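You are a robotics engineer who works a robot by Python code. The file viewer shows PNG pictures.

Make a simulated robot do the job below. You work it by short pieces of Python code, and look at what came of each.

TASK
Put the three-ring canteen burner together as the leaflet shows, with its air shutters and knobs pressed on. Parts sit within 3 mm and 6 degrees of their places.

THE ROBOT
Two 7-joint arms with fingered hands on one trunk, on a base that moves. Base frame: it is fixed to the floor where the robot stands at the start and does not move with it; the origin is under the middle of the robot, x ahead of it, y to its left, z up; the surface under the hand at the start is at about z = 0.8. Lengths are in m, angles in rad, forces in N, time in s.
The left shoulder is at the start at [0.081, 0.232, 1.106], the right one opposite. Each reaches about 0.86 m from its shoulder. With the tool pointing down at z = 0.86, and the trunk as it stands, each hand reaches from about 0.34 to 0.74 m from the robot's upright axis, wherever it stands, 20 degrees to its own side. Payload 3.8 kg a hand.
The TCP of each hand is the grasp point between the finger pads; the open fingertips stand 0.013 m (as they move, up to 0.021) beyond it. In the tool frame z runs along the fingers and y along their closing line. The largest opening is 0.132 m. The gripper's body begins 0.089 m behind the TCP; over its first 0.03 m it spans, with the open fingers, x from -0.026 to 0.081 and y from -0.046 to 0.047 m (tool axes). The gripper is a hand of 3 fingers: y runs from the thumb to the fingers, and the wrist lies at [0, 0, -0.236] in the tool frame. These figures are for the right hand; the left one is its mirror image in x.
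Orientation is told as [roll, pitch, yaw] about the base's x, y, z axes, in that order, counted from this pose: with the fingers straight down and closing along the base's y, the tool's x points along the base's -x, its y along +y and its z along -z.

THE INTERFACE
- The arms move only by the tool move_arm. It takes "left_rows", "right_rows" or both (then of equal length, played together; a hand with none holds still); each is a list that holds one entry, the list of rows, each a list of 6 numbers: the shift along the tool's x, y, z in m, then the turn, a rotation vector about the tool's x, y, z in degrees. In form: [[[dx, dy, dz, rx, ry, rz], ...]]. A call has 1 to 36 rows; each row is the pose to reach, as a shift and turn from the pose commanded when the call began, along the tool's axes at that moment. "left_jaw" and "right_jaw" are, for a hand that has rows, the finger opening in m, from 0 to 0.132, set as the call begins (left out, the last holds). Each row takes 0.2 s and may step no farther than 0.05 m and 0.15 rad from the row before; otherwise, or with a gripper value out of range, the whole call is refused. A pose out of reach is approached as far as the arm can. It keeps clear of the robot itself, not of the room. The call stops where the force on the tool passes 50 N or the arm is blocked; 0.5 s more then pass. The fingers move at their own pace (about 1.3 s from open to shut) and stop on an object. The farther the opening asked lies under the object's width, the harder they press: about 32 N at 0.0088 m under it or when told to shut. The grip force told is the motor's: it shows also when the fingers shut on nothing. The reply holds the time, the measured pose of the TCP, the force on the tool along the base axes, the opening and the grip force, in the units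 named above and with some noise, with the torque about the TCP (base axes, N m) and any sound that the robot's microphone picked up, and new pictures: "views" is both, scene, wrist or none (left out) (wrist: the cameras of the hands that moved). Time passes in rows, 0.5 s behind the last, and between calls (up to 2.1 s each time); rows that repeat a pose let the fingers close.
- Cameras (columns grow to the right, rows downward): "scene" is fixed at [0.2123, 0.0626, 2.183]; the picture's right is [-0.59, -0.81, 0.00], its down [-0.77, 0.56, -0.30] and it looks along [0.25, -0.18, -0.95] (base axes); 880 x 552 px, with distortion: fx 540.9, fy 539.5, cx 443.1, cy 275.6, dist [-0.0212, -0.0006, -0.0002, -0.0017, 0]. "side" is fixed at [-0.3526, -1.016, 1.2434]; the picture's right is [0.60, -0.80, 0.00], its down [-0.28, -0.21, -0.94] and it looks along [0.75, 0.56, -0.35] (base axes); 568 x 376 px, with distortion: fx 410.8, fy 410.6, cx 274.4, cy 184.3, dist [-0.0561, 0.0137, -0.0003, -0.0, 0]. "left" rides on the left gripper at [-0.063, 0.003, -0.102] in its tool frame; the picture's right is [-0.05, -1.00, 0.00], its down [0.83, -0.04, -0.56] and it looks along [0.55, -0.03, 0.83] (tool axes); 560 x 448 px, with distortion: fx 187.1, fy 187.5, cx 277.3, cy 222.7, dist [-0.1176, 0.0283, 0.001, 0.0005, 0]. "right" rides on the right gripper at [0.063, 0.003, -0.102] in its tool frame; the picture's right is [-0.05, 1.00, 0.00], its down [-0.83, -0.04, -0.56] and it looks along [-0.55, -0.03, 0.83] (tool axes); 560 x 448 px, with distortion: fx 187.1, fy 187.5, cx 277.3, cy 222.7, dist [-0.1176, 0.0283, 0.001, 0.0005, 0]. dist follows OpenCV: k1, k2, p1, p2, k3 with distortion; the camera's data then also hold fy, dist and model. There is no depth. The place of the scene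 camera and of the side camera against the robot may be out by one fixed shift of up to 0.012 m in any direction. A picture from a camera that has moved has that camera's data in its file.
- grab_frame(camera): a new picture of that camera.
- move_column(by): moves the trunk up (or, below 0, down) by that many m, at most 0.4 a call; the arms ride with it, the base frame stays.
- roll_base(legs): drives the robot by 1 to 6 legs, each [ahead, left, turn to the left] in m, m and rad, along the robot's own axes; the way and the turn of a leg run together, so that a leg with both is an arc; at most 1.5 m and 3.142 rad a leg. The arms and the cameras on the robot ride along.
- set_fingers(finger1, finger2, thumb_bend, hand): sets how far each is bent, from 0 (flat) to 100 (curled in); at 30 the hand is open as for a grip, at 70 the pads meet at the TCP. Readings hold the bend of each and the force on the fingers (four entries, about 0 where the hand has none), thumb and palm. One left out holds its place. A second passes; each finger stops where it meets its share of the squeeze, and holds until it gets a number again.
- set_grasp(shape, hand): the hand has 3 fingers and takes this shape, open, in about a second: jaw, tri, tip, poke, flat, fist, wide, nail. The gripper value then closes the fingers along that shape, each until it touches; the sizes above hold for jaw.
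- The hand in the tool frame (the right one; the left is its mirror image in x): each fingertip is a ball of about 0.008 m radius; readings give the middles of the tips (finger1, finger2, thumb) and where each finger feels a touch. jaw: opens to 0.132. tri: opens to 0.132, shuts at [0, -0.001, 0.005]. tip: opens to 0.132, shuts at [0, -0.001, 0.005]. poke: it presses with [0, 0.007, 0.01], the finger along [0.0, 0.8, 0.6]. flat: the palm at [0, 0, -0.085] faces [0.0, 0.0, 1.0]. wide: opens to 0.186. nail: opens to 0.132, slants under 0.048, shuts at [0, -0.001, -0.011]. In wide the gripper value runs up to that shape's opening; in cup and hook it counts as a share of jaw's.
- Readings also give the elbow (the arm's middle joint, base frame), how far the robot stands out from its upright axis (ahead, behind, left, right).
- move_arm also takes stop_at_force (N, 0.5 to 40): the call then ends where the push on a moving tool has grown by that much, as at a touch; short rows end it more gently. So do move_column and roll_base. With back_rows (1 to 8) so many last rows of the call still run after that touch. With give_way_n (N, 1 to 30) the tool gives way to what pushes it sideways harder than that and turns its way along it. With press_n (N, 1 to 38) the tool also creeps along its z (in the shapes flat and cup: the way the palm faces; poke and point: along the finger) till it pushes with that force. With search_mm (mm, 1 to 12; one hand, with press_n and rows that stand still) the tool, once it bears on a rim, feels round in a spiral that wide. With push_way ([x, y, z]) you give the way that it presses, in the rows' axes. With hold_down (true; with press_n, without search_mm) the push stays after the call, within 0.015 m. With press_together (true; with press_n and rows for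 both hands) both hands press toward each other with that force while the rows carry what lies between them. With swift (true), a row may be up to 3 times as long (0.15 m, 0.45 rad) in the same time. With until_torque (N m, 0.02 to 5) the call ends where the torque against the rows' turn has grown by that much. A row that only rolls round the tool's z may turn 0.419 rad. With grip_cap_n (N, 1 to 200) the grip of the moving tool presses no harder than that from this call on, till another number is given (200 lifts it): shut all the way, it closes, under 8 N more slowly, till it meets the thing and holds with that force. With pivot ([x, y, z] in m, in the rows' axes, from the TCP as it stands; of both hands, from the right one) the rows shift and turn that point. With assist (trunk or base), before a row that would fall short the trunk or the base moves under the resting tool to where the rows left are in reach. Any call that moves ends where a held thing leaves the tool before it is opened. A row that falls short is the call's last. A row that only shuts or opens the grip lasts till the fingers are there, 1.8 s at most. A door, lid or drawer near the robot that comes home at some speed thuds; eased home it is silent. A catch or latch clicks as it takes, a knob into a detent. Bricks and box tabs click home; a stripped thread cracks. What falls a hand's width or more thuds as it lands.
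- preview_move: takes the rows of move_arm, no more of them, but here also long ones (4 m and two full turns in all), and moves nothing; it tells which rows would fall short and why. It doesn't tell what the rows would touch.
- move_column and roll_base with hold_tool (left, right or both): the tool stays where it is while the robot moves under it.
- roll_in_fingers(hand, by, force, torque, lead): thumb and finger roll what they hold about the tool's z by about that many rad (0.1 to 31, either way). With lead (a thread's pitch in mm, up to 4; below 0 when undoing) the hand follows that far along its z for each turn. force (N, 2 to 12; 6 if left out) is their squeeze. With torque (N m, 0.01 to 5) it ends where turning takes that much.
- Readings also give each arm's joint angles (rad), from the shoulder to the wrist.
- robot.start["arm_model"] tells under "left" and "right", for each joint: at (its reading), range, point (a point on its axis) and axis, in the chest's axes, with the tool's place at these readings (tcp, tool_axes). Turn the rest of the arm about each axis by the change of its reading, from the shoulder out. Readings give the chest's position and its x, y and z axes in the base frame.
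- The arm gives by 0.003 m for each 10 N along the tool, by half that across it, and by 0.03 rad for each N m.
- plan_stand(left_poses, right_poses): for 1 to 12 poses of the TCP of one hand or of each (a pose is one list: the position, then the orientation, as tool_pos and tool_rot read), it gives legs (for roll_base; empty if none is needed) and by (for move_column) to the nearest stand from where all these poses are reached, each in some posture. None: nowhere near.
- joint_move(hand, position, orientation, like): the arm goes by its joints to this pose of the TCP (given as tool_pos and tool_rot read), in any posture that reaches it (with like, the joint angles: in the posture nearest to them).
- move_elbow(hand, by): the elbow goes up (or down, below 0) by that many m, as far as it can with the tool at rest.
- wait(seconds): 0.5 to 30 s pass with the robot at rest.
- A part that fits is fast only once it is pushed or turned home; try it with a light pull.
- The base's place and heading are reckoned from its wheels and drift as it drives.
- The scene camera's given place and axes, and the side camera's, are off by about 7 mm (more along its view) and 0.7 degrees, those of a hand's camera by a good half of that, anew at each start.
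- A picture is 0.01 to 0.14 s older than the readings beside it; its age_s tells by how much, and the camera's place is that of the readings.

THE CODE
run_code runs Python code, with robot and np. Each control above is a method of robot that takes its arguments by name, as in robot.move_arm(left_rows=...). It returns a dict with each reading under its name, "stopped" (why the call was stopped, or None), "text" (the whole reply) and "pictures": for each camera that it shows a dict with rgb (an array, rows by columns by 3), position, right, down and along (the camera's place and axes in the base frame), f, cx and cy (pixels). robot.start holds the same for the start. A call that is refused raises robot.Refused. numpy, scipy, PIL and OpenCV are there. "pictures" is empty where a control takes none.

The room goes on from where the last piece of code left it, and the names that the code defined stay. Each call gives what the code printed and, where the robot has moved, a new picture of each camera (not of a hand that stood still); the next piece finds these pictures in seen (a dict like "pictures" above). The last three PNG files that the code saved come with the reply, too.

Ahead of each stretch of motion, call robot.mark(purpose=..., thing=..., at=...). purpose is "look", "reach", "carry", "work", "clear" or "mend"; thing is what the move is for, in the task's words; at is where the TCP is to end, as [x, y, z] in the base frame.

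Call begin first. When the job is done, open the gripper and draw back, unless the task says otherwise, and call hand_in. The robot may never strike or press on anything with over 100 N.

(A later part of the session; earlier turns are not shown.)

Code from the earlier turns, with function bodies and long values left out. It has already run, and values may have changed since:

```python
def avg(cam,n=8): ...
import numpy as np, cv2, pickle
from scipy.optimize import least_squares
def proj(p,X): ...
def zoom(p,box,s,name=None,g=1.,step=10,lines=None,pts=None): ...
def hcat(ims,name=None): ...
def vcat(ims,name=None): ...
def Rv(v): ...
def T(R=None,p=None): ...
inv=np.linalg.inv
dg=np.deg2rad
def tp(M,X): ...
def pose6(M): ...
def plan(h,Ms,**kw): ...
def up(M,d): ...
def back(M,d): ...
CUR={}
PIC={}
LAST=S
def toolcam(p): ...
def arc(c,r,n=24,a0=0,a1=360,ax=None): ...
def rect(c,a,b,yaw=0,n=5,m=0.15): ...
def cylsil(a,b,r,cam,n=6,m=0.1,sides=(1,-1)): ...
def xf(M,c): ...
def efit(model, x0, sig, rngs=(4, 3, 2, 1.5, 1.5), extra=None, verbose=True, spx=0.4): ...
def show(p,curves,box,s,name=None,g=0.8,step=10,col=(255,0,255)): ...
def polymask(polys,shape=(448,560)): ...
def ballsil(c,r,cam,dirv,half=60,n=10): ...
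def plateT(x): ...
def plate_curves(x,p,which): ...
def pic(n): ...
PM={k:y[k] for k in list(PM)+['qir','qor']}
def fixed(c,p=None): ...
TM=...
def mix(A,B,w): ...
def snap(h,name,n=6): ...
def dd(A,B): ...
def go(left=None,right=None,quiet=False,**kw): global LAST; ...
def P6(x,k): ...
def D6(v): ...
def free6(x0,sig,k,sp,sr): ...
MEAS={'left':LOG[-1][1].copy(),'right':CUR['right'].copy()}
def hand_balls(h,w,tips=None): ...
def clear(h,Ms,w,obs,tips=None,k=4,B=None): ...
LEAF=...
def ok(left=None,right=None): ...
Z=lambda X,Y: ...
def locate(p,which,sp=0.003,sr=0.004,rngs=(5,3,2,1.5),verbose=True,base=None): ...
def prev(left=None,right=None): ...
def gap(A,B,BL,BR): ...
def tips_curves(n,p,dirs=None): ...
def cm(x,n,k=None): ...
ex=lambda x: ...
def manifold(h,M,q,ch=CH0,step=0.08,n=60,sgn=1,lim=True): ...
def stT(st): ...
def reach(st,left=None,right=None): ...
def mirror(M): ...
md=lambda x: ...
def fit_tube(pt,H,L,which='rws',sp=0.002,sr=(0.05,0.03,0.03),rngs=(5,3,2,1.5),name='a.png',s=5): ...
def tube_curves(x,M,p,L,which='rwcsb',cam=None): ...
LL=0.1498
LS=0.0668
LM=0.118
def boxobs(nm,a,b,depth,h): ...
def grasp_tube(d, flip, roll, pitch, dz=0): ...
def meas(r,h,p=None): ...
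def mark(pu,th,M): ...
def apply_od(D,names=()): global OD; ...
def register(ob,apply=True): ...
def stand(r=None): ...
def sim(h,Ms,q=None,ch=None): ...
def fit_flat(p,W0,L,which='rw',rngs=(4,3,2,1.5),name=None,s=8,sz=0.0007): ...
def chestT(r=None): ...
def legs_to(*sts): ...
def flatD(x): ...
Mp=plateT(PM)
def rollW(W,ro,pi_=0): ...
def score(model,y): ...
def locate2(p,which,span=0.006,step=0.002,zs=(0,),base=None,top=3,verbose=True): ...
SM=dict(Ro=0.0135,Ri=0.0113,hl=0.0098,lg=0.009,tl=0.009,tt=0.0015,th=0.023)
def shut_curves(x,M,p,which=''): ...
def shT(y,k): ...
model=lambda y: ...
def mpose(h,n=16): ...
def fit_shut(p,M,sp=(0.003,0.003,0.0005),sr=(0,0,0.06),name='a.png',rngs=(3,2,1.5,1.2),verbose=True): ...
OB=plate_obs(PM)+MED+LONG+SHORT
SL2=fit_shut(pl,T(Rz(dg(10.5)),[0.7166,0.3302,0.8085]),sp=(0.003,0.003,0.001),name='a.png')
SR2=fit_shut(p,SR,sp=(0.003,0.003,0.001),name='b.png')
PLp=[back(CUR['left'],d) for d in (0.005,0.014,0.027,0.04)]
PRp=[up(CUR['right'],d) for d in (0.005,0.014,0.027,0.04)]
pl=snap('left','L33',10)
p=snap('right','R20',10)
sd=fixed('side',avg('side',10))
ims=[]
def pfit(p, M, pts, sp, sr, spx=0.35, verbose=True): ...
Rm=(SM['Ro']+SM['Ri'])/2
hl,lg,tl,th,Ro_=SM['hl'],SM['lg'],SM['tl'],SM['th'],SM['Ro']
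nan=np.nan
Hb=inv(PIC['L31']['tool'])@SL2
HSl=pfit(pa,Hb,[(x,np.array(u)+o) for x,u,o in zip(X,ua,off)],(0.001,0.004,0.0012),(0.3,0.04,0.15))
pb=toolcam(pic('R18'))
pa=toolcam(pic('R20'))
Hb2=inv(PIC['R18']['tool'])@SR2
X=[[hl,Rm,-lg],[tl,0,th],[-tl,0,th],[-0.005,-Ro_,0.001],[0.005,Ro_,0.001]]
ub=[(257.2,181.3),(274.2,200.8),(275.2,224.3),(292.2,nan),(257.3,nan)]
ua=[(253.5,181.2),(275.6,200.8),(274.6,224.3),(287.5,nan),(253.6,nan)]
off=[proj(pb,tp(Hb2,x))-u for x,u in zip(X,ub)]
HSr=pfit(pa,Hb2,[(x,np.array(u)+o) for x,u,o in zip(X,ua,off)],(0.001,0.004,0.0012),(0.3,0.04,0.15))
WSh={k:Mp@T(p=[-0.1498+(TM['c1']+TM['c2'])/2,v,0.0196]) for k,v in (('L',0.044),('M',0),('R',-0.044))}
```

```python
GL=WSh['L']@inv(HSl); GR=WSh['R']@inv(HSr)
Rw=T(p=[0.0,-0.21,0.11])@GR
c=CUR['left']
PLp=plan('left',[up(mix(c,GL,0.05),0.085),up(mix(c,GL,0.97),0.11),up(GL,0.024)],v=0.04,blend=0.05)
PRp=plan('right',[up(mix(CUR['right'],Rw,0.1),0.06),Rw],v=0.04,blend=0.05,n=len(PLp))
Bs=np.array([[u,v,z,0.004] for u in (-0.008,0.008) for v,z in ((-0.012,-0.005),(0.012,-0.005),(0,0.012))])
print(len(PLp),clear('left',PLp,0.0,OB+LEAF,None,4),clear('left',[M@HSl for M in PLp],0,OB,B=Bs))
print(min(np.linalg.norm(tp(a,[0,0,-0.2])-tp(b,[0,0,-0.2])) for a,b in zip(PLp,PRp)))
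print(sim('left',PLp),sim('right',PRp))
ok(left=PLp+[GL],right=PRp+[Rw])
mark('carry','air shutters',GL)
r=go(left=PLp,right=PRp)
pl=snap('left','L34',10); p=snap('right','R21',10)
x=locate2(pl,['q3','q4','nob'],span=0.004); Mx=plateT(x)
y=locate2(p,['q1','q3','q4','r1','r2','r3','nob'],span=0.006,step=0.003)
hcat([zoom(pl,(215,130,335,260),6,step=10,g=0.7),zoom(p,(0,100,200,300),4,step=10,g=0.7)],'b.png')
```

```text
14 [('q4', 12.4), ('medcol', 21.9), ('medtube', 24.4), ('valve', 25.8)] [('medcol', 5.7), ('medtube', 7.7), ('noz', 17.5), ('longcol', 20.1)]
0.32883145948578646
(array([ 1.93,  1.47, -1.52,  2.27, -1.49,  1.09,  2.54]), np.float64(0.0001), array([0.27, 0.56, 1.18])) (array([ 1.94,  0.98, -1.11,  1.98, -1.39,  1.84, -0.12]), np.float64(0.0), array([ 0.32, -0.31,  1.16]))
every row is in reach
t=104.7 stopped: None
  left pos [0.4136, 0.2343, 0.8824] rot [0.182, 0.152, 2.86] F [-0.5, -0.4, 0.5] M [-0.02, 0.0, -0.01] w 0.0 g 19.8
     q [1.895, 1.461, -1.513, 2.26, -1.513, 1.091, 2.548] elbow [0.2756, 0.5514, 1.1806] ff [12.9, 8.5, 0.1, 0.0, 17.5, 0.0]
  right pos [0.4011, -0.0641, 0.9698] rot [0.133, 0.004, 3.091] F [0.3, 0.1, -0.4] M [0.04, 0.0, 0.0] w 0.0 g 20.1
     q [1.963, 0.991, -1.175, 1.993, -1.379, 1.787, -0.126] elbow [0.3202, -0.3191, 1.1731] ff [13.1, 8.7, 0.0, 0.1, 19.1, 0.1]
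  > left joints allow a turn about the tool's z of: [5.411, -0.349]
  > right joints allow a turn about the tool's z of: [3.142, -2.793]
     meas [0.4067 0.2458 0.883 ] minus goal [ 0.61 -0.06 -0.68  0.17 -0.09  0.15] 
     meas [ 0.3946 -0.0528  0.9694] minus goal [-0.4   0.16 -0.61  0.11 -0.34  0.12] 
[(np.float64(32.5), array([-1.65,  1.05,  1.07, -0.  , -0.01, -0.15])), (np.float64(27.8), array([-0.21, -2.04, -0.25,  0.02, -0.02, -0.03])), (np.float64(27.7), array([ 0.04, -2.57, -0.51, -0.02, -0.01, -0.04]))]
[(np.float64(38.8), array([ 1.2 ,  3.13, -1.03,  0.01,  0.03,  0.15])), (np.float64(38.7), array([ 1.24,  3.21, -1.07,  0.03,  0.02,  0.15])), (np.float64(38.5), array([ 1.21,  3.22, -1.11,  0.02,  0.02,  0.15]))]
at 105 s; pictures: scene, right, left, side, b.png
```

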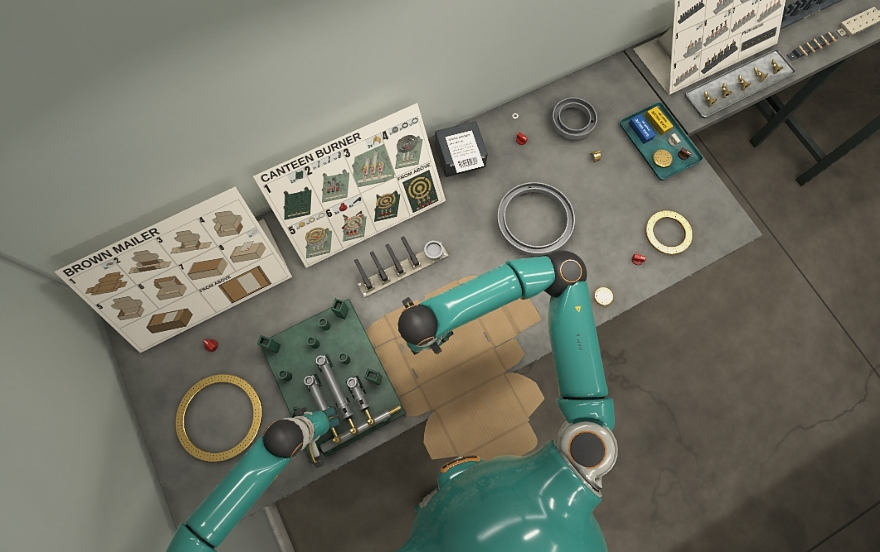

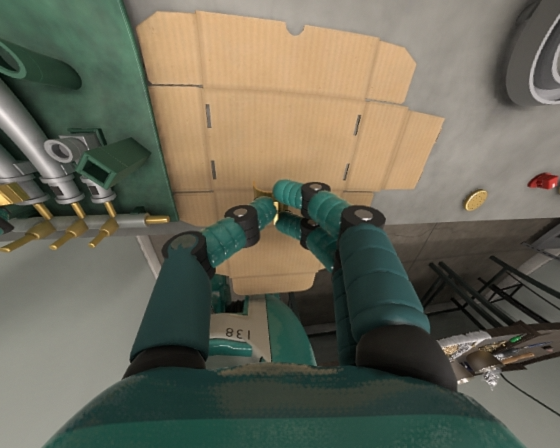

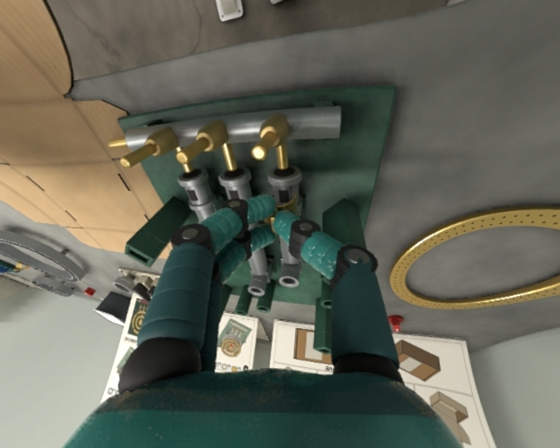

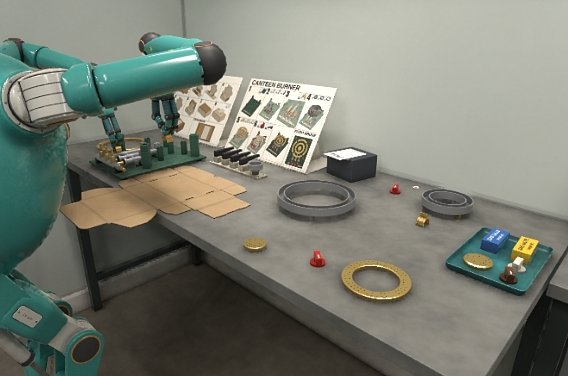

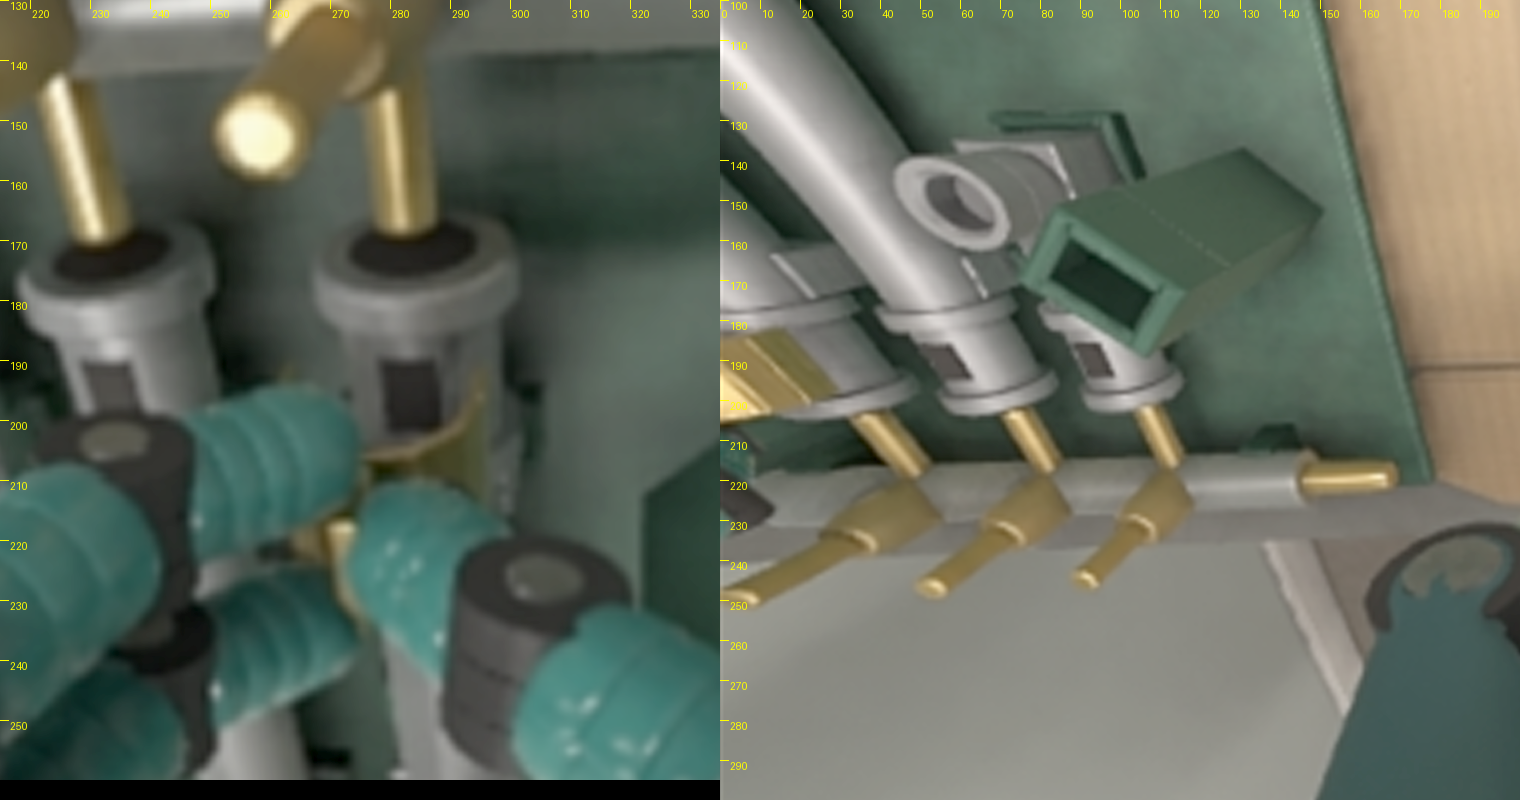

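```python
def fingermask(p,d=2):
    a=p['rgb'].astype(float); m=(a[...,1]>a[...,0]*1.45+4)&(a[...,2]>a[...,0]*1.45+4)&(a[...,2]>a[...,1]*0.86)
    m=cv2.morphologyEx(m.astype(np.uint8),cv2.MORPH_OPEN,np.ones((3,3),np.uint8))
    return cv2.dilate(m,np.ones((2*d+1,2*d+1),np.uint8))>0
def handmask(h,p,extra=0.0015):
    B=hand_balls(h,0,p['tips']); pt=toolcam(p); m=np.zeros((448,560),np.uint8)
    for b in B[:72]:
        d=np.linalg.norm(b[:3]-pt['position']); c=ballsil(b[:3],b[3]+extra,pt['position'],[1,0.1,0],180,20)[0]
        cv2.fillConvexPoly(m,np.int32(np.clip(proj(pt,c),-2000,2000)),1)
    m[368:]=1
    return m>0
def masked(p,extra=None):
    q=dict(p); m=handmask(p['hand'],p)
    if extra is not None: m=m|polymask(extra)
    q['mask']=m; return q
LANES=[(T(p=[-0.0318,0.044,0]),LM),(np.eye(4),LL),(T(p=[-0.083,-0.044,0]),LS)]
def mouth_curves(M,p,L,cam_front):
    ax=([0,1.,0],[0,0,1.]); x=TM; ah=x['ah']; o=[]
    o.append((rect([-L+(x['w0']+x['w1'])/2,0,ah+x['tr']],(x['w1']-x['w0'])/2,x['ww'],0,3,0.25),1))
    for d in (0,x['c1'],x['c2'],x['c3']): o.append((arc([-L+d,0,ah],x['cr'],7,40,140,ax),0))
    if cam_front: o.append((arc([-L,0,ah],x['cr'],8,180,360,ax),0))
    o.append((cylsil([-L+0.007,0,ah],[-L+0.027,0,ah],x['tr'],tp(inv(M),p['position']),4),0))
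    o+=[(arc([0,0,x['rh']],x['rr'],16),0),(arc([0,0,x['rh']-x['chr']],x['ri'],16),1)]
    return [('m',p,xf(M,c),pol) for c,pol in o]
def fit_all(p,x,which,lanes=(0,1,2),front=False,rngs=(3,2,1.5,1.2),box=None,s=3,name='a.png'):
    x0=dict(x); x0.setdefault('prx',0); x0.setdefault('pry',0); sig=dict(px=0.003,py=0.003,pz=0.002,pa=0.01,prx=0.004,pry=0.004)
    for i in lanes: x0['du%d'%i]=0.; x0['dv%d'%i]=0.; sig['du%d'%i]=0.0004; sig['dv%d'%i]=0.0004
    model=lambda y:plate_curves(y,p,which)+sum([mouth_curves(plateT(y)@T(p=[y['du%d'%i],y['dv%d'%i],0.0005])@LANES[i][0],p,LANES[i][1],front) for i in lanes],[])
    y=efit(model,x0,sig,rngs=rngs); cs=[c for _,_,c,_ in model(y)]
    if name: show(p,cs,box or (100,100,400,370),s,name)
    return y
xl=fit_all(masked(pl),PM,['q3','q4','q2','r3','r2','nob'],front=True,box=(110,140,390,370),s=4); print(dd(plateT(xl),Mp))
q=dict(p); yr=fit_all(q,y,['q3','r1','nob'],lanes=(1,2),name=None); print(dd(plateT(yr),Mp))
Sh=plateT(yr)@inv(plateT(xl))@CUR['left']@HSl
print('shutter in plate',dd(inv(plateT(xl))@CUR['left']@HSl,np.eye(4)),(inv(Mp)@WSh['L'])[:3,3])
q['M0']=Sh
cs=[c for _,_,c,_ in shut_curves(SM,Sh,q)]+[c for _,_,c,_ in mouth_curves(plateT(yr)@LANES[0][0],q,LM,False)]
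show(q,cs,(-2,155,70,220),12,'b.png')
```

```text
<string>:4: RuntimeWarning: invalid value encountered in sqrt
code104:9: RuntimeWarning: invalid value encountered in cast
  cv2.fillConvexPoly(m,np.int32(np.clip(proj(pt,c),-2000,2000)),1)
px=0.5307(0.0003) py=0.1814(0.0003) pz=0.8179(0.0002) pa=-0.1583(0.0017) prx=-0.0004(0.0027) pry=-0.0023(0.0018) du0=-0.0002(0.0003) dv0=0.0001(0.0003) du1=0.0000(0.0003) dv1=-0.0001(0.0003) du2=-0.0002(0.0002) dv2=0.0004(0.0003)
  n 247 median px 0.32 in 0.7px 0.81
[-1.72  1.36  1.54 -0.02 -0.13 -0.46]
px=0.5336(0.0002) py=0.1835(0.0005) pz=0.8150(0.0004) pa=-0.1476(0.0027) prx=0.0001(0.0025) pry=-0.0003(0.0024) du1=0.0003(0.0003) dv1=-0.0001(0.0003) du2=-0.0005(0.0002) dv2=-0.0000(0.0002)
  n 167 median px 0.21 in 0.7px 0.89
[ 1.24  3.46 -1.38  0.01 -0.02  0.15]
shutter in plate [-131.78   41.86   42.37    0.      0.14    0.46] [-0.1334  0.044   0.0196]
at 105 s; pictures: a.png, b.png
```

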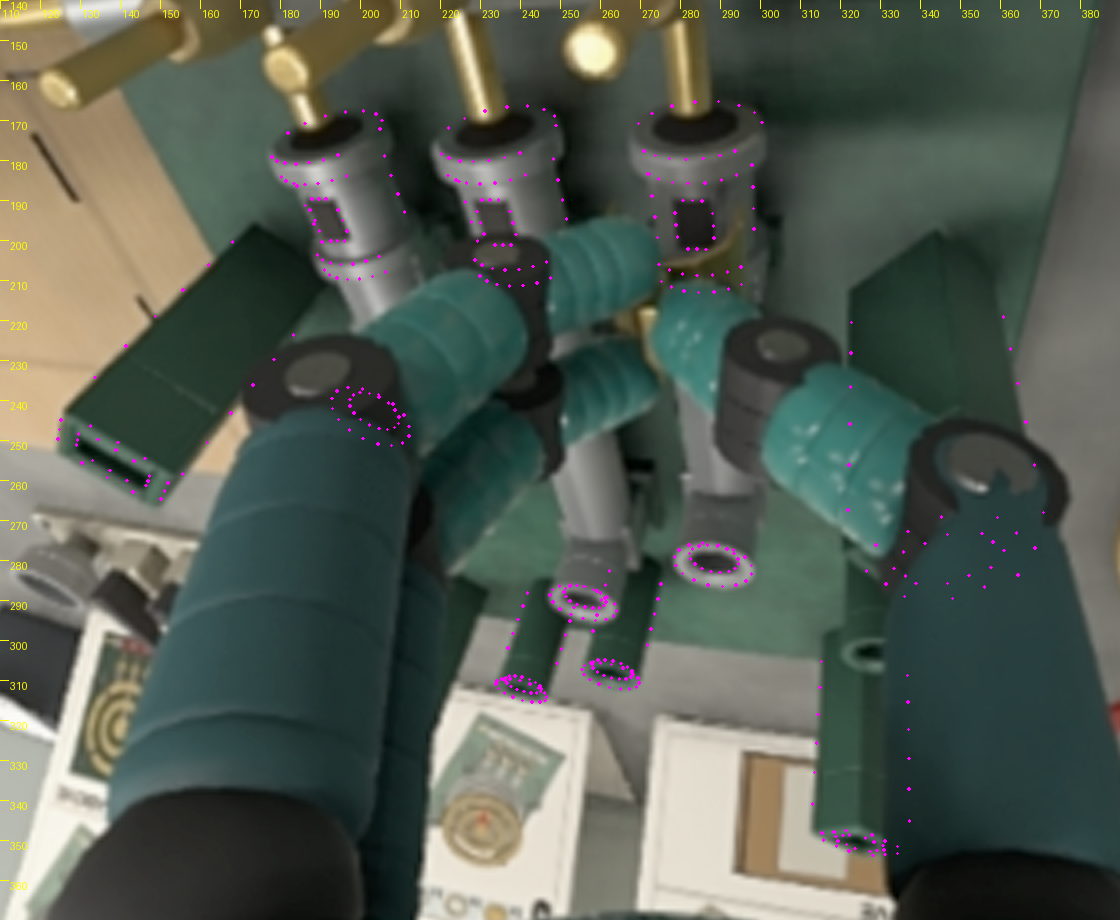

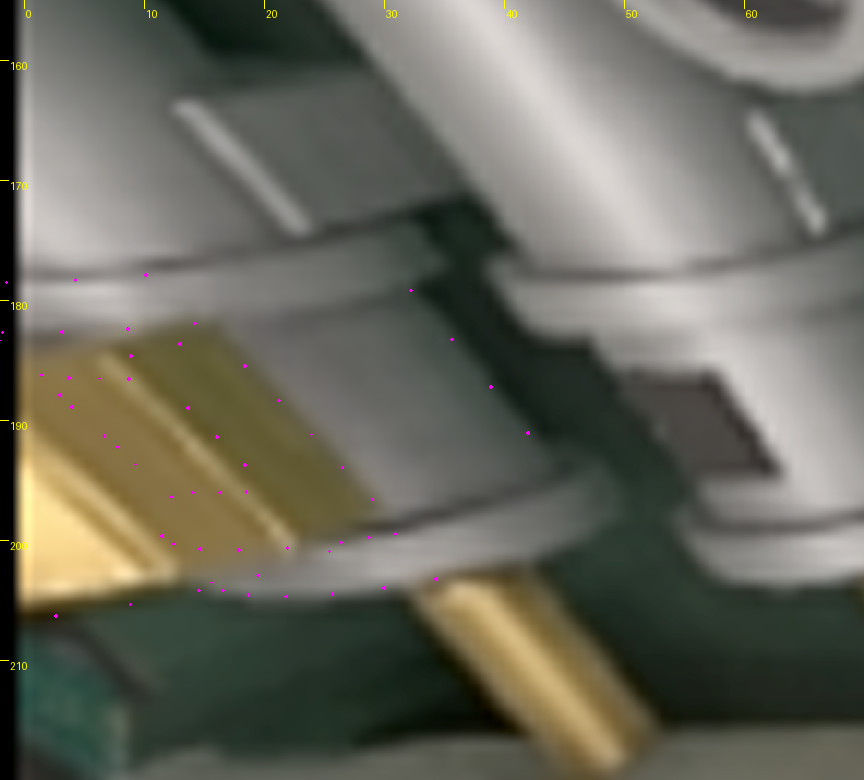

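```python
HSl=HSl@T(p=[0.0008,0,0])
WShx=plateT(xl)@T(p=[-0.1336,0.0441,0.0196]); GL=WShx@inv(HSl)
P=[up(GL,d) for d in (0.021,0.017,0.013,0.009,0.006,0.003,0.0,-0.002)]
ok(left=P)
mark('work','air shutter',GL)
r=go(left=P,stop_at_force=6)
pl=snap('left','L35',10); p=snap('right','R22',10)
print(dd(MEAS['left'],GL))
hcat([zoom(pl,(215,130,335,260),6,step=10,g=0.7),zoom(p,(0,155,70,220),12,step=10,g=0.7)],'b.png')
```

```text
every row is in reach
t=106.6 stopped: None
  left pos [0.4112, 0.239, 0.8596] rot [0.188, 0.158, 2.853] F [-1.0, 0.4, 1.5] M [-0.04, 0.01, 0.01] w 0.0 g 20.5
     q [1.84, 1.459, -1.531, 2.272, -1.583, 1.045, 2.553] elbow [0.2747, 0.5553, 1.1701] ff [16.5, 8.6, 0.1, 0.0, 18.2, 0.0]
  > left joints allow a turn about the tool's z of: [5.585, -0.349]
     meas [0.4033 0.2492 0.8596] minus goal [-0.58  0.67  0.67 -0.13 -0.2   0.11] 
[-0.58  0.67 -1.33 -0.13 -0.2   0.11]
at 107 s; pictures: scene, left, side, b.png
```

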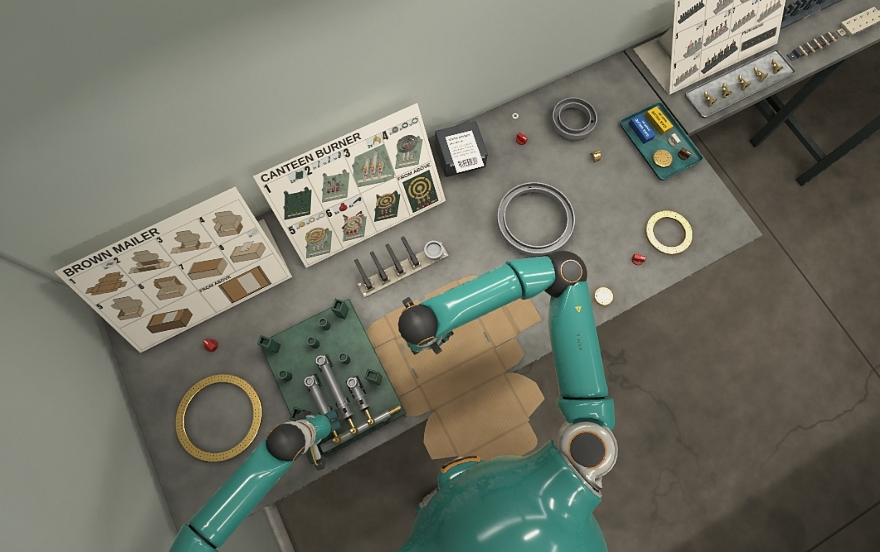

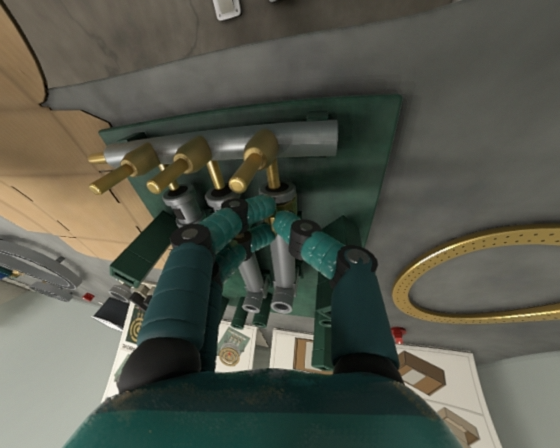

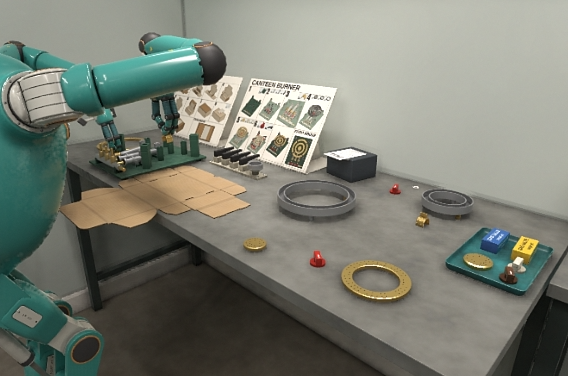

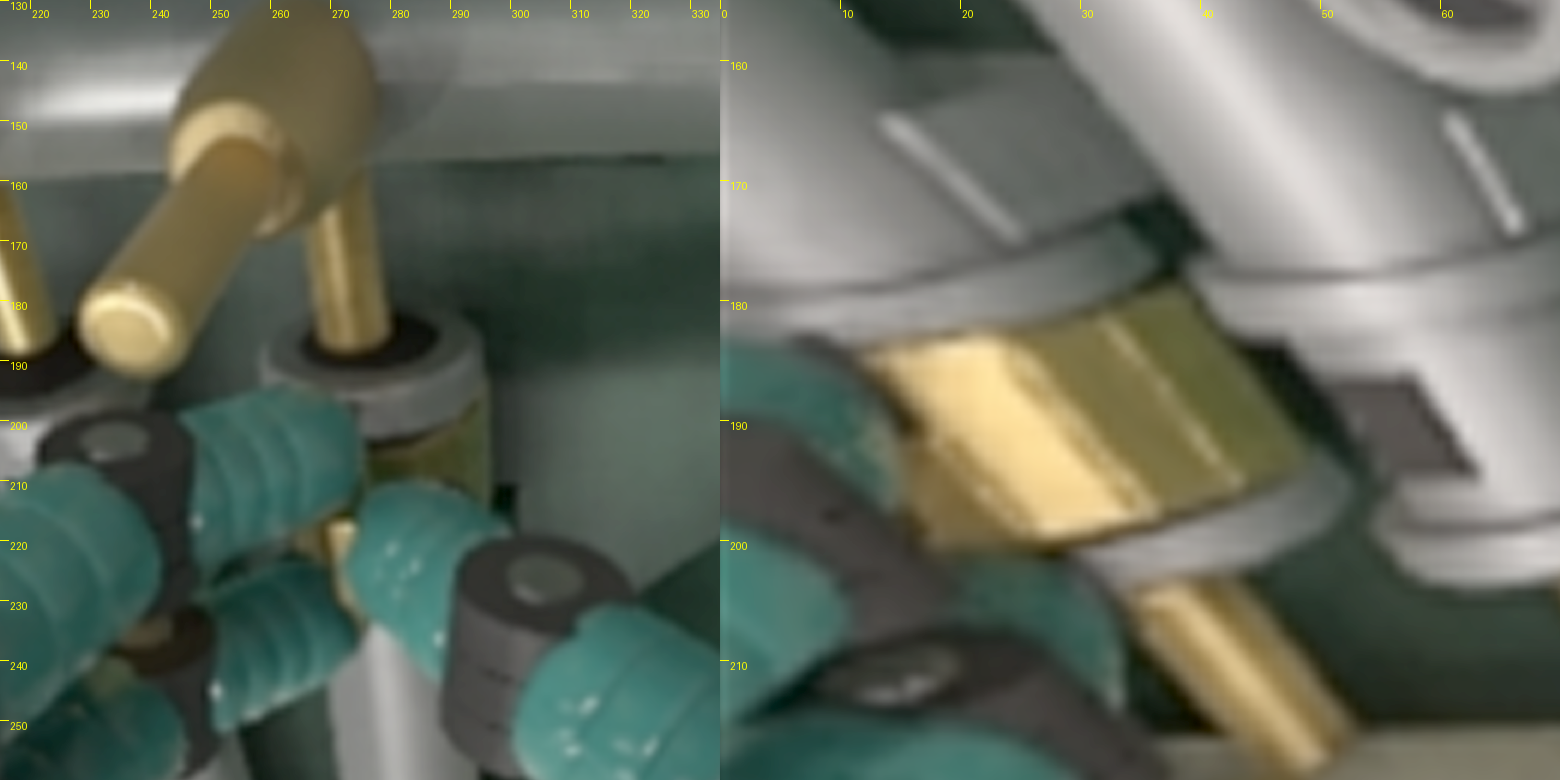

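```python
import warnings; warnings.filterwarnings('ignore')
x2=fit_all(masked(pl),xl,['q3','q2','r3','r2','nob'],lanes=(1,2),front=True,name=None); print(dd(plateT(x2),Mp))
q=masked(pl); W0=plateT(x2)@LANES[0][0]
def tipW(W,a): return W@T(p=[-LM+0.0345,0,0])@T(Rv([0,-dg(a),0]))@T(p=[LM-0.0345,0,0])
ims=[show(q,[c for _,_,c,_ in mouth_curves(tipW(W0,a),q,LM,True)],(235,170,320,330),5,step=0) for a in (0,3,6)]
hcat(ims,'a.png')
W0=plateT(yr)@LANES[0][0]
hcat([show(p,[c for _,_,c,_ in mouth_curves(tipW(W0,a),p,LM,False)],(0,155,70,220),7,step=0) for a in (0,3,6)],'b.png')
sd=avg('side',10); zoom(sd,(85,115,205,190),10,'c.png')
```

```text
px=0.5304(0.0003) py=0.1823(0.0004) pz=0.8186(0.0002) pa=-0.1680(0.0028) prx=0.0012(0.0032) pry=-0.0053(0.0019) du1=-0.0000(0.0003) dv1=-0.0001(0.0003) du2=-0.0001(0.0003) dv2=0.0002(0.0003)
  n 140 median px 0.33 in 0.7px 0.79
[-1.98  2.3   2.16  0.07 -0.3  -1.02]
at 107 s; pictures: a.png, b.png, c.png
```

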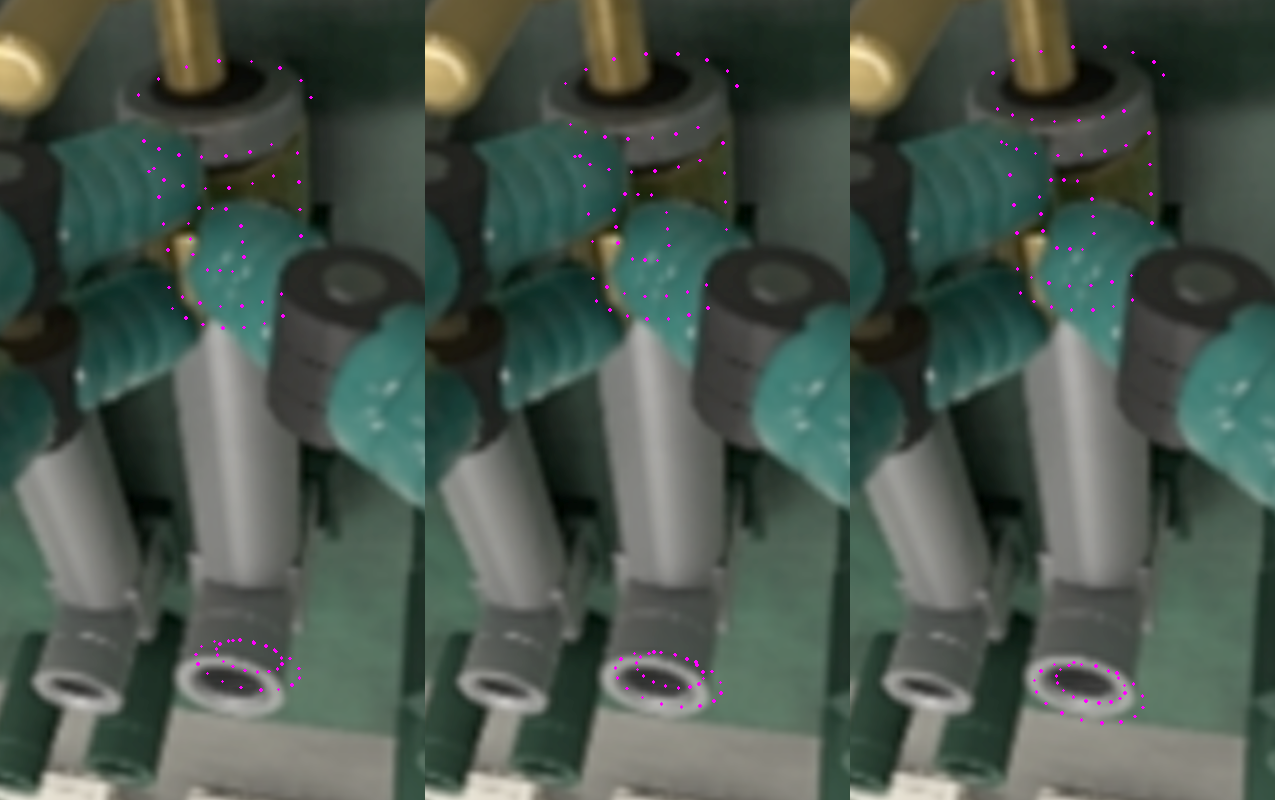

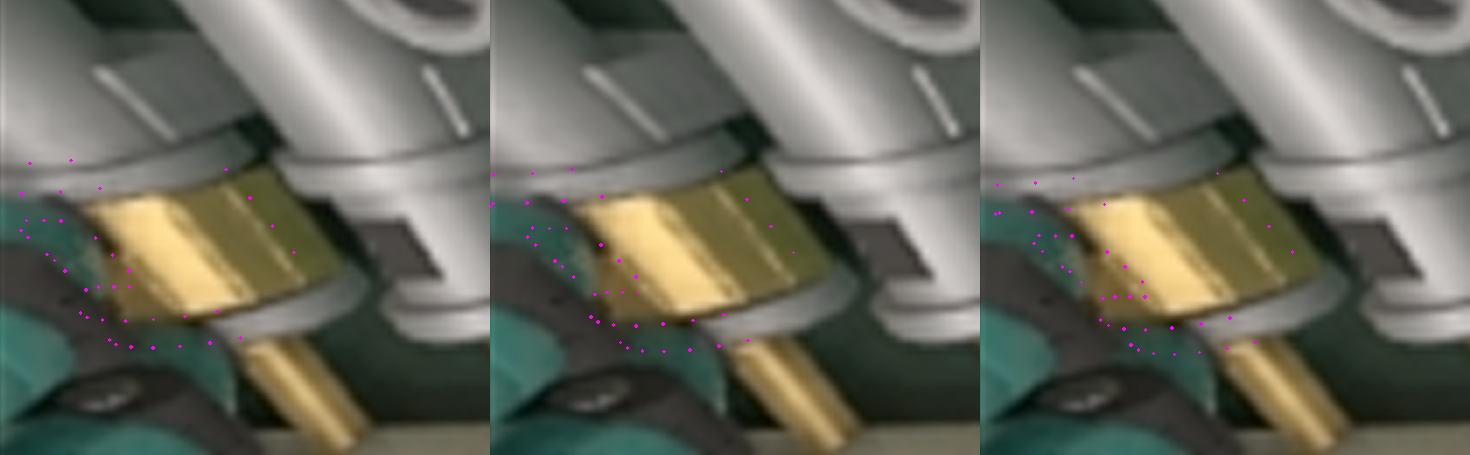

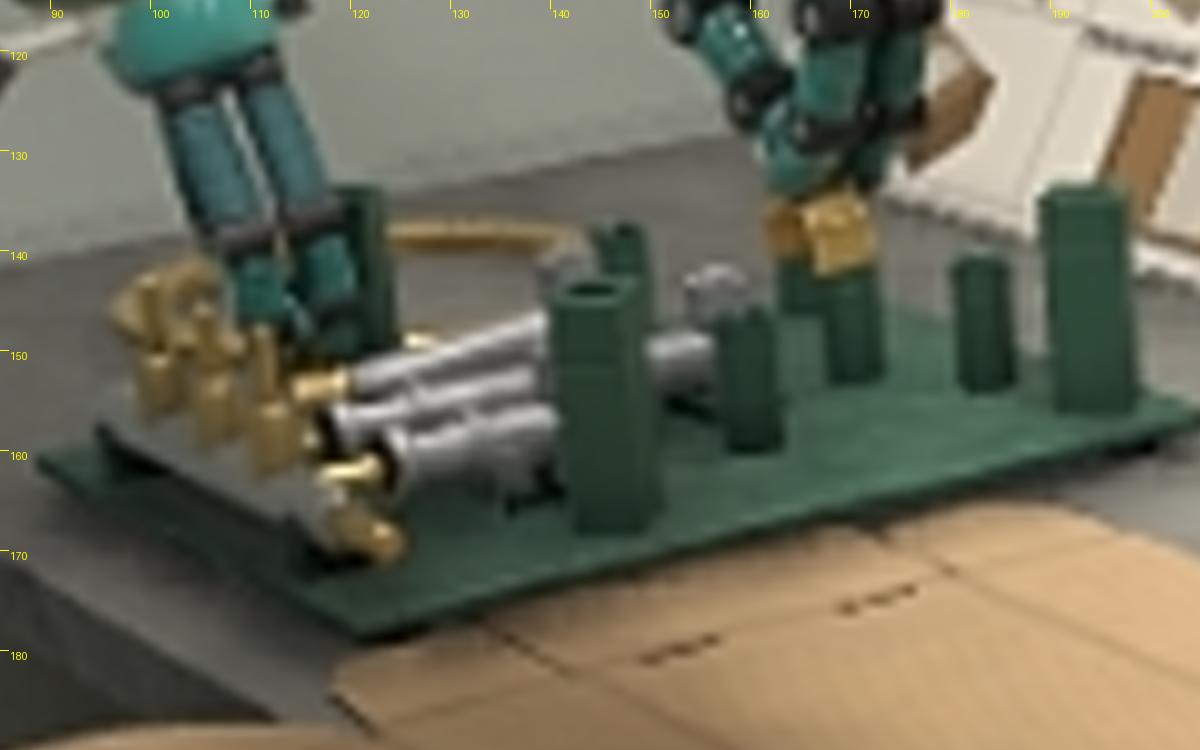

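```python
eu=Mp[:3,0].copy(); ev=Mp[:3,1].copy(); ez=np.array([0,0,1.])
def sh(M,u=0,v=0,z=0): return T(p=eu*u+ev*v+ez*z)@M
mark('mend','medium mixing tube',sh(CUR['left'],0.001,0,0.0025))
r=go(left=[sh(CUR['left'],0.0005,0.0002,0.0012),sh(CUR['left'],0.001,0.0004,0.0025)])
pl=snap('left','L36',10); p=snap('right','R23',10)
x2=fit_all(masked(pl),xl,['q3','q2','r3','r2','nob'],lanes=(1,2),front=True,name=None); print(dd(plateT(x2),Mp))
q=masked(pl); W0=plateT(x2)@LANES[0][0]
a=show(q,[c for _,_,c,_ in mouth_curves(W0,q,LM,True)],(235,170,320,330),5,step=0)
hcat([a,zoom(p,(0,155,70,220),12,step=10,g=0.7)],'b.png')
```

```text
t=107.2 stopped: None
  left pos [0.4113, 0.2376, 0.8611] rot [0.186, 0.161, 2.85] F [-1.4, 0.4, 0.8] M [-0.04, 0.06, 0.0] w 0.0 g 20.2
     q [1.841, 1.459, -1.529, 2.269, -1.58, 1.047, 2.548] elbow [0.2742, 0.556, 1.1727] ff [15.8, 8.4, 0.1, 0.0, 17.9, 0.0]
  > left joints allow a turn about the tool's z of: [5.411, -0.349]
     meas [0.4042 0.2491 0.8604] minus goal [-0.65  0.31 -0.96 -0.1  -0.35  0.02] 
px=0.5316(0.0003) py=0.1810(0.0004) pz=0.8172(0.0002) pa=-0.1575(0.0027) prx=-0.0011(0.0032) pry=-0.0035(0.0020) du1=-0.0002(0.0003) dv1=-0.0002(0.0003) du2=-0.0002(0.0003) dv2=0.0000(0.0003)
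  n 155 median px 0.38 in 0.7px 0.77
[-0.77  0.97  0.76 -0.06 -0.2  -0.42]
at 107 s; pictures: scene, side, b.png
```

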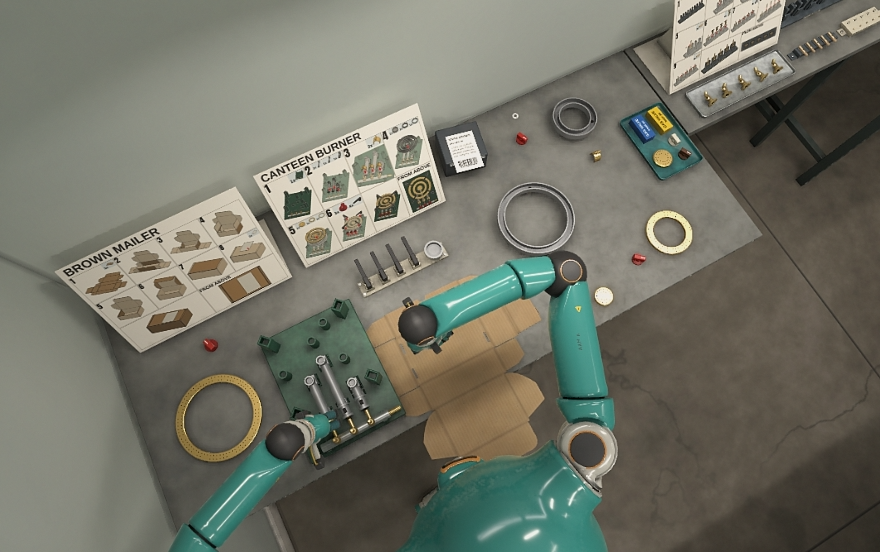

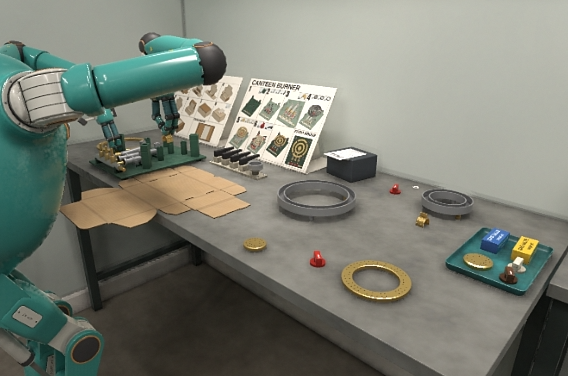

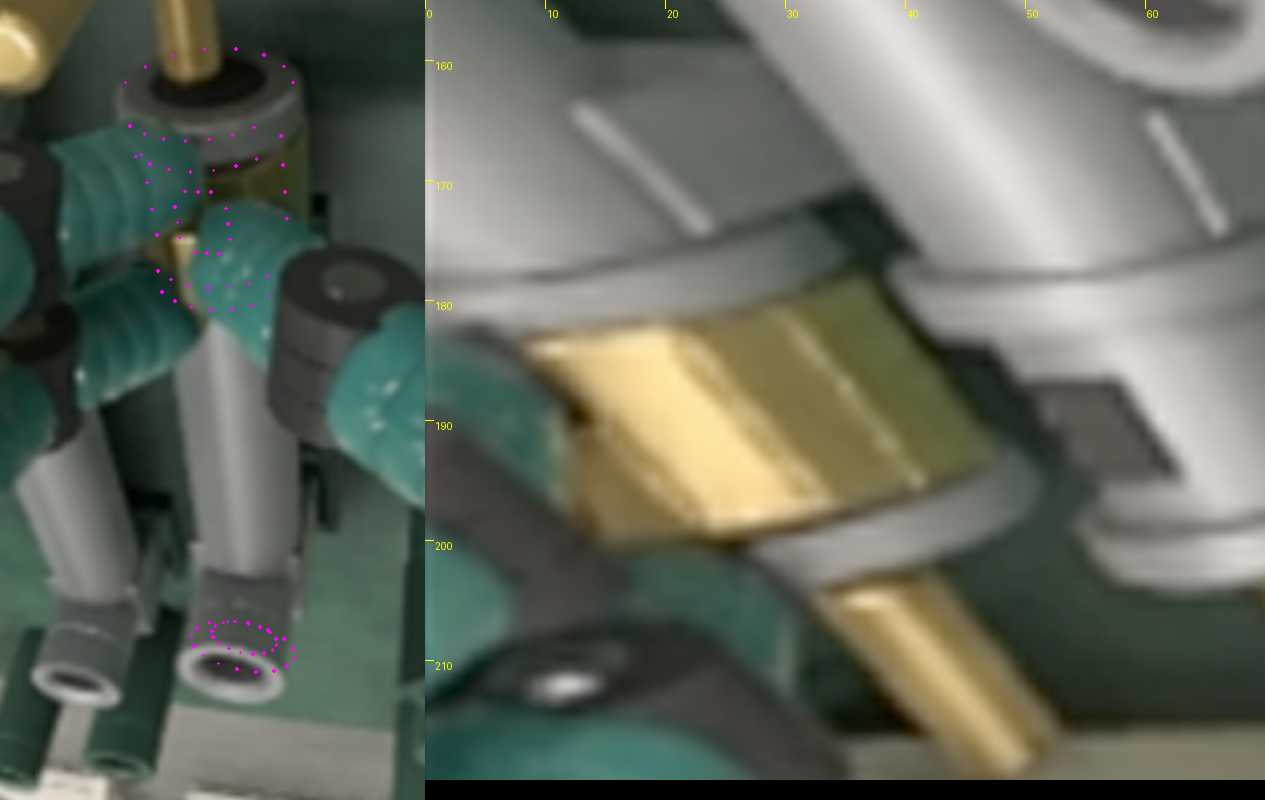

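```python
sd2=avg('side',16); sdc=fixed('side',sd2)
cs=[c for _,_,c,_ in mouth_curves(Mp@LANES[0][0],sdc,LM,False)][-2:-1]+[c for _,_,c,_ in mouth_curves(Mp@LANES[1][0],sdc,LL,False)][-2:-1]
vcat([zoom(sd,(110,130,170,165),14),show(sdc,cs,(110,130,170,165),14)],'c.png')
q=masked(pl)
def fit_multi(q,x,which,lanes,front,span=0.003,zs=(-0.002,0,0.002)):
    model=lambda y:plate_curves(y,q,which)+sum([mouth_curves(plateT(y)@T(p=[0,0,0.0005])@LANES[i][0],q,LANES[i][1],front) for i in lanes],[])
    c=[]
    for dx in (-span,0,span):
        for dy in (-span,0,span):
            for dz in zs:
                y=dict(x); y['px']+=dx; y['py']+=dy; y['pz']+=dz; c.append((score(model,y),y))
    c.sort(key=lambda t:-t[0]); return [y for s,y in c[:3]]
x2=fit_all(q,xl,['q3','q2','r3','r2','nob'],lanes=(1,2),front=True,name='a.png',box=(100,160,390,380),s=4)
```

```text
px=0.5316(0.0003) py=0.1810(0.0004) pz=0.8172(0.0002) pa=-0.1575(0.0027) prx=-0.0011(0.0032) pry=-0.0035(0.0020) du1=-0.0002(0.0003) dv1=-0.0002(0.0003) du2=-0.0002(0.0003) dv2=0.0000(0.0003)
  n 155 median px 0.38 in 0.7px 0.77
at 107 s; pictures: c.png, a.png
```

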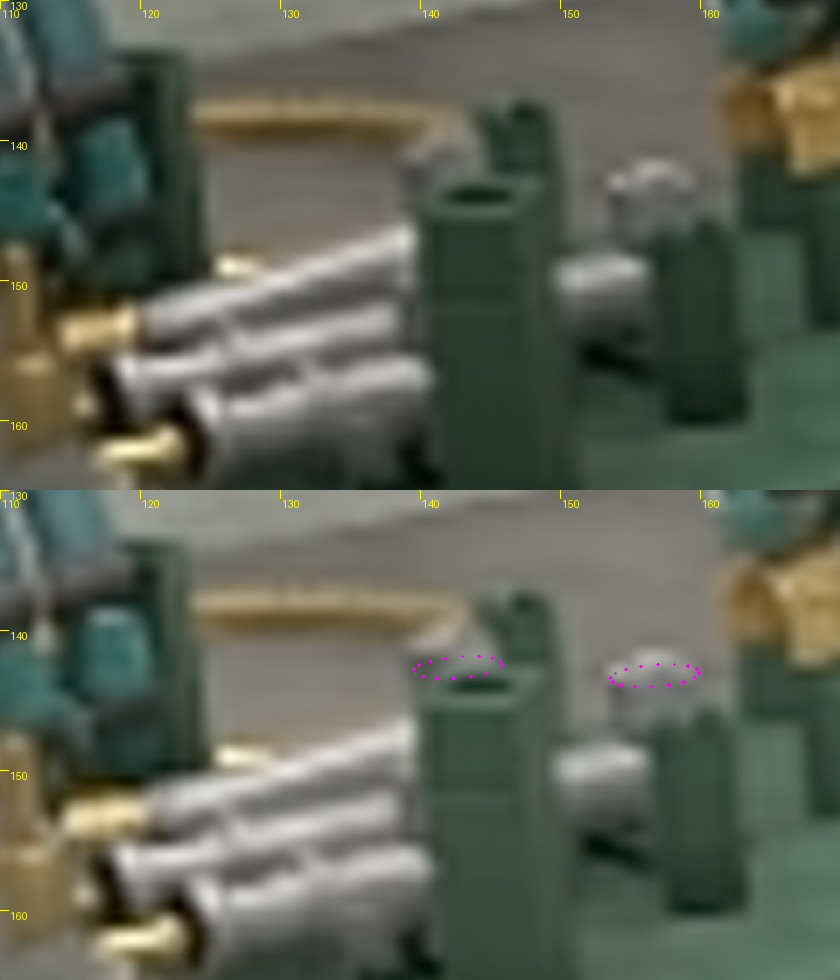

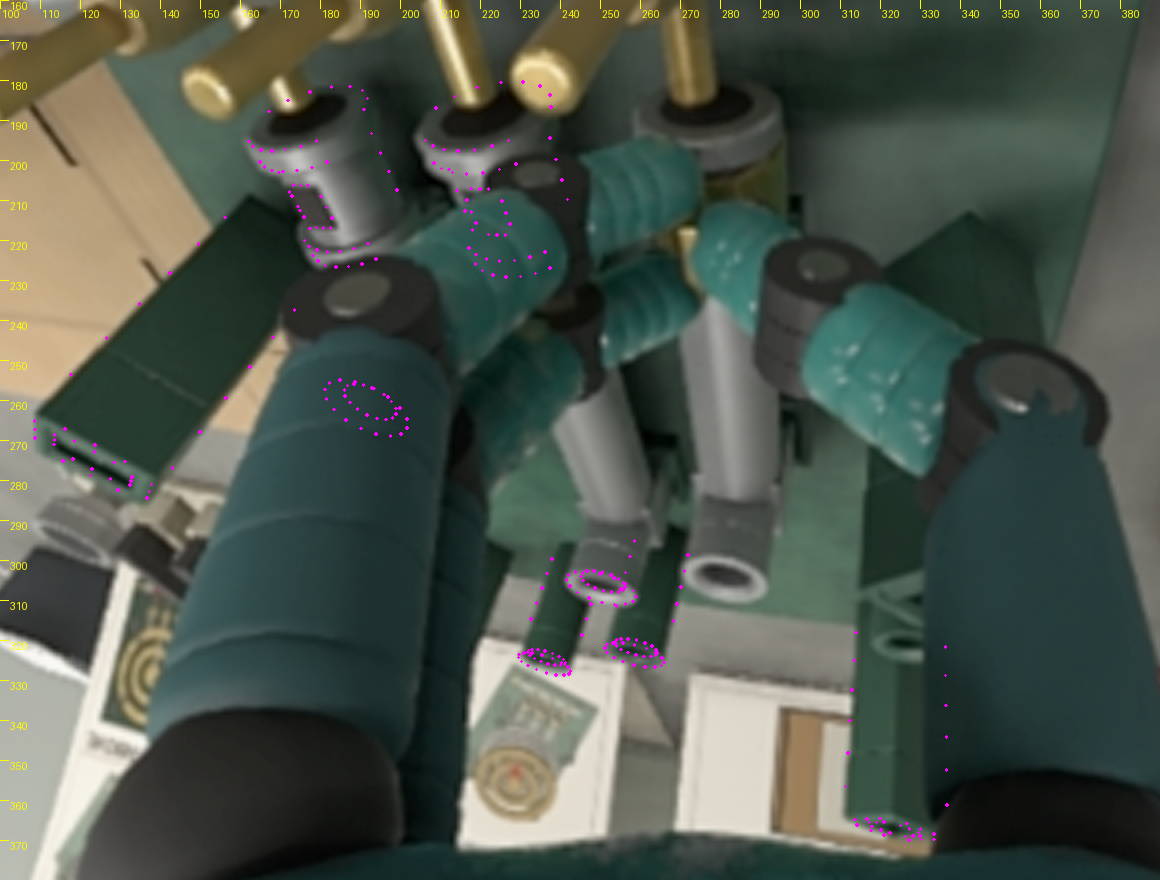

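```python
def fit_med(ql,xl_,qr,W_init,show_=True):
    x0=dict(TM); sig={}; free6(x0,sig,'t',0.002,(0.04,0.04,0.02))
    def cur(M,q,front):
        o=mouth_curves(M,q,LM,front)
        if front: o+=[('s',q,xf(M,cylsil([-LM+0.06,0,0.0196],[-0.02,0,0.0196],0.0108,tp(inv(M),q['position']),8)),0)]
        else:
            ax=([0,1.,0],[0,0,1.]); o=[('c',q,xf(M,arc([-LM+d,0,0.0196],0.0132,8,100,200,ax)),0) for d in (0,0.0052,0.0275,0.0321)]
        return o
    model=lambda y:cur(plateT(xl_)@W_init@D6(P6(y,'t')),ql,True)+cur(plateT(yr)@W_init@D6(P6(y,'t')),qr,False)
    y=efit(model,x0,sig,rngs=(3,2,1.5,1.2)); W=W_init@D6(P6(y,'t'))
    if show_: hcat([show(ql,[c for _,_,c,_ in cur(plateT(xl_)@W,ql,True)],(235,150,320,330),4.5,step=0),show(qr,[c for _,_,c,_ in cur(plateT(yr)@W,qr,False)],(0,155,70,220),12)],'a.png')
    return W
Wb=fit_med(masked(pic('L34')),xl,pic('R21'),LANES[0][0],False); print('before',dd(Wb,np.eye(4)))
W=fit_med(q,x2,p,T(p=[0.001,0,0.0])@tipW(LANES[0][0],4.3)); print('now',dd(W,np.eye(4)),'foot',tp(W,[-LM+0.0345,0,0])*1e3,tp(Wb,[-LM+0.0345,0,0])*1e3)
zoom(pl,(255,240,315,315),12,'b.png',g=0.5)
```

```text
t0=0.0003(0.0002) t1=-0.0005(0.0007) t2=0.0007(0.0003) t3=-0.0116(0.0167) t4=-0.0103(0.0041) t5=-0.0006(0.0041)
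  n 97 median px 0.22 in 0.7px 0.9
before [-31.5   43.49   0.68  -0.67  -0.59  -0.04]
t0=0.0009(0.0002) t1=-0.0011(0.0007) t2=0.0012(0.0002) t3=0.0054(0.0171) t4=-0.0147(0.0045) t5=-0.0101(0.0062)
  n 80 median px 0.2 in 0.7px 0.89
now [-30.25  42.9    7.57   0.33  -5.14  -0.57] foot [-113.414    43.7449    0.0898] [-114.9954   43.5368   -0.1819]
at 107 s; pictures: a.png, b.png
```

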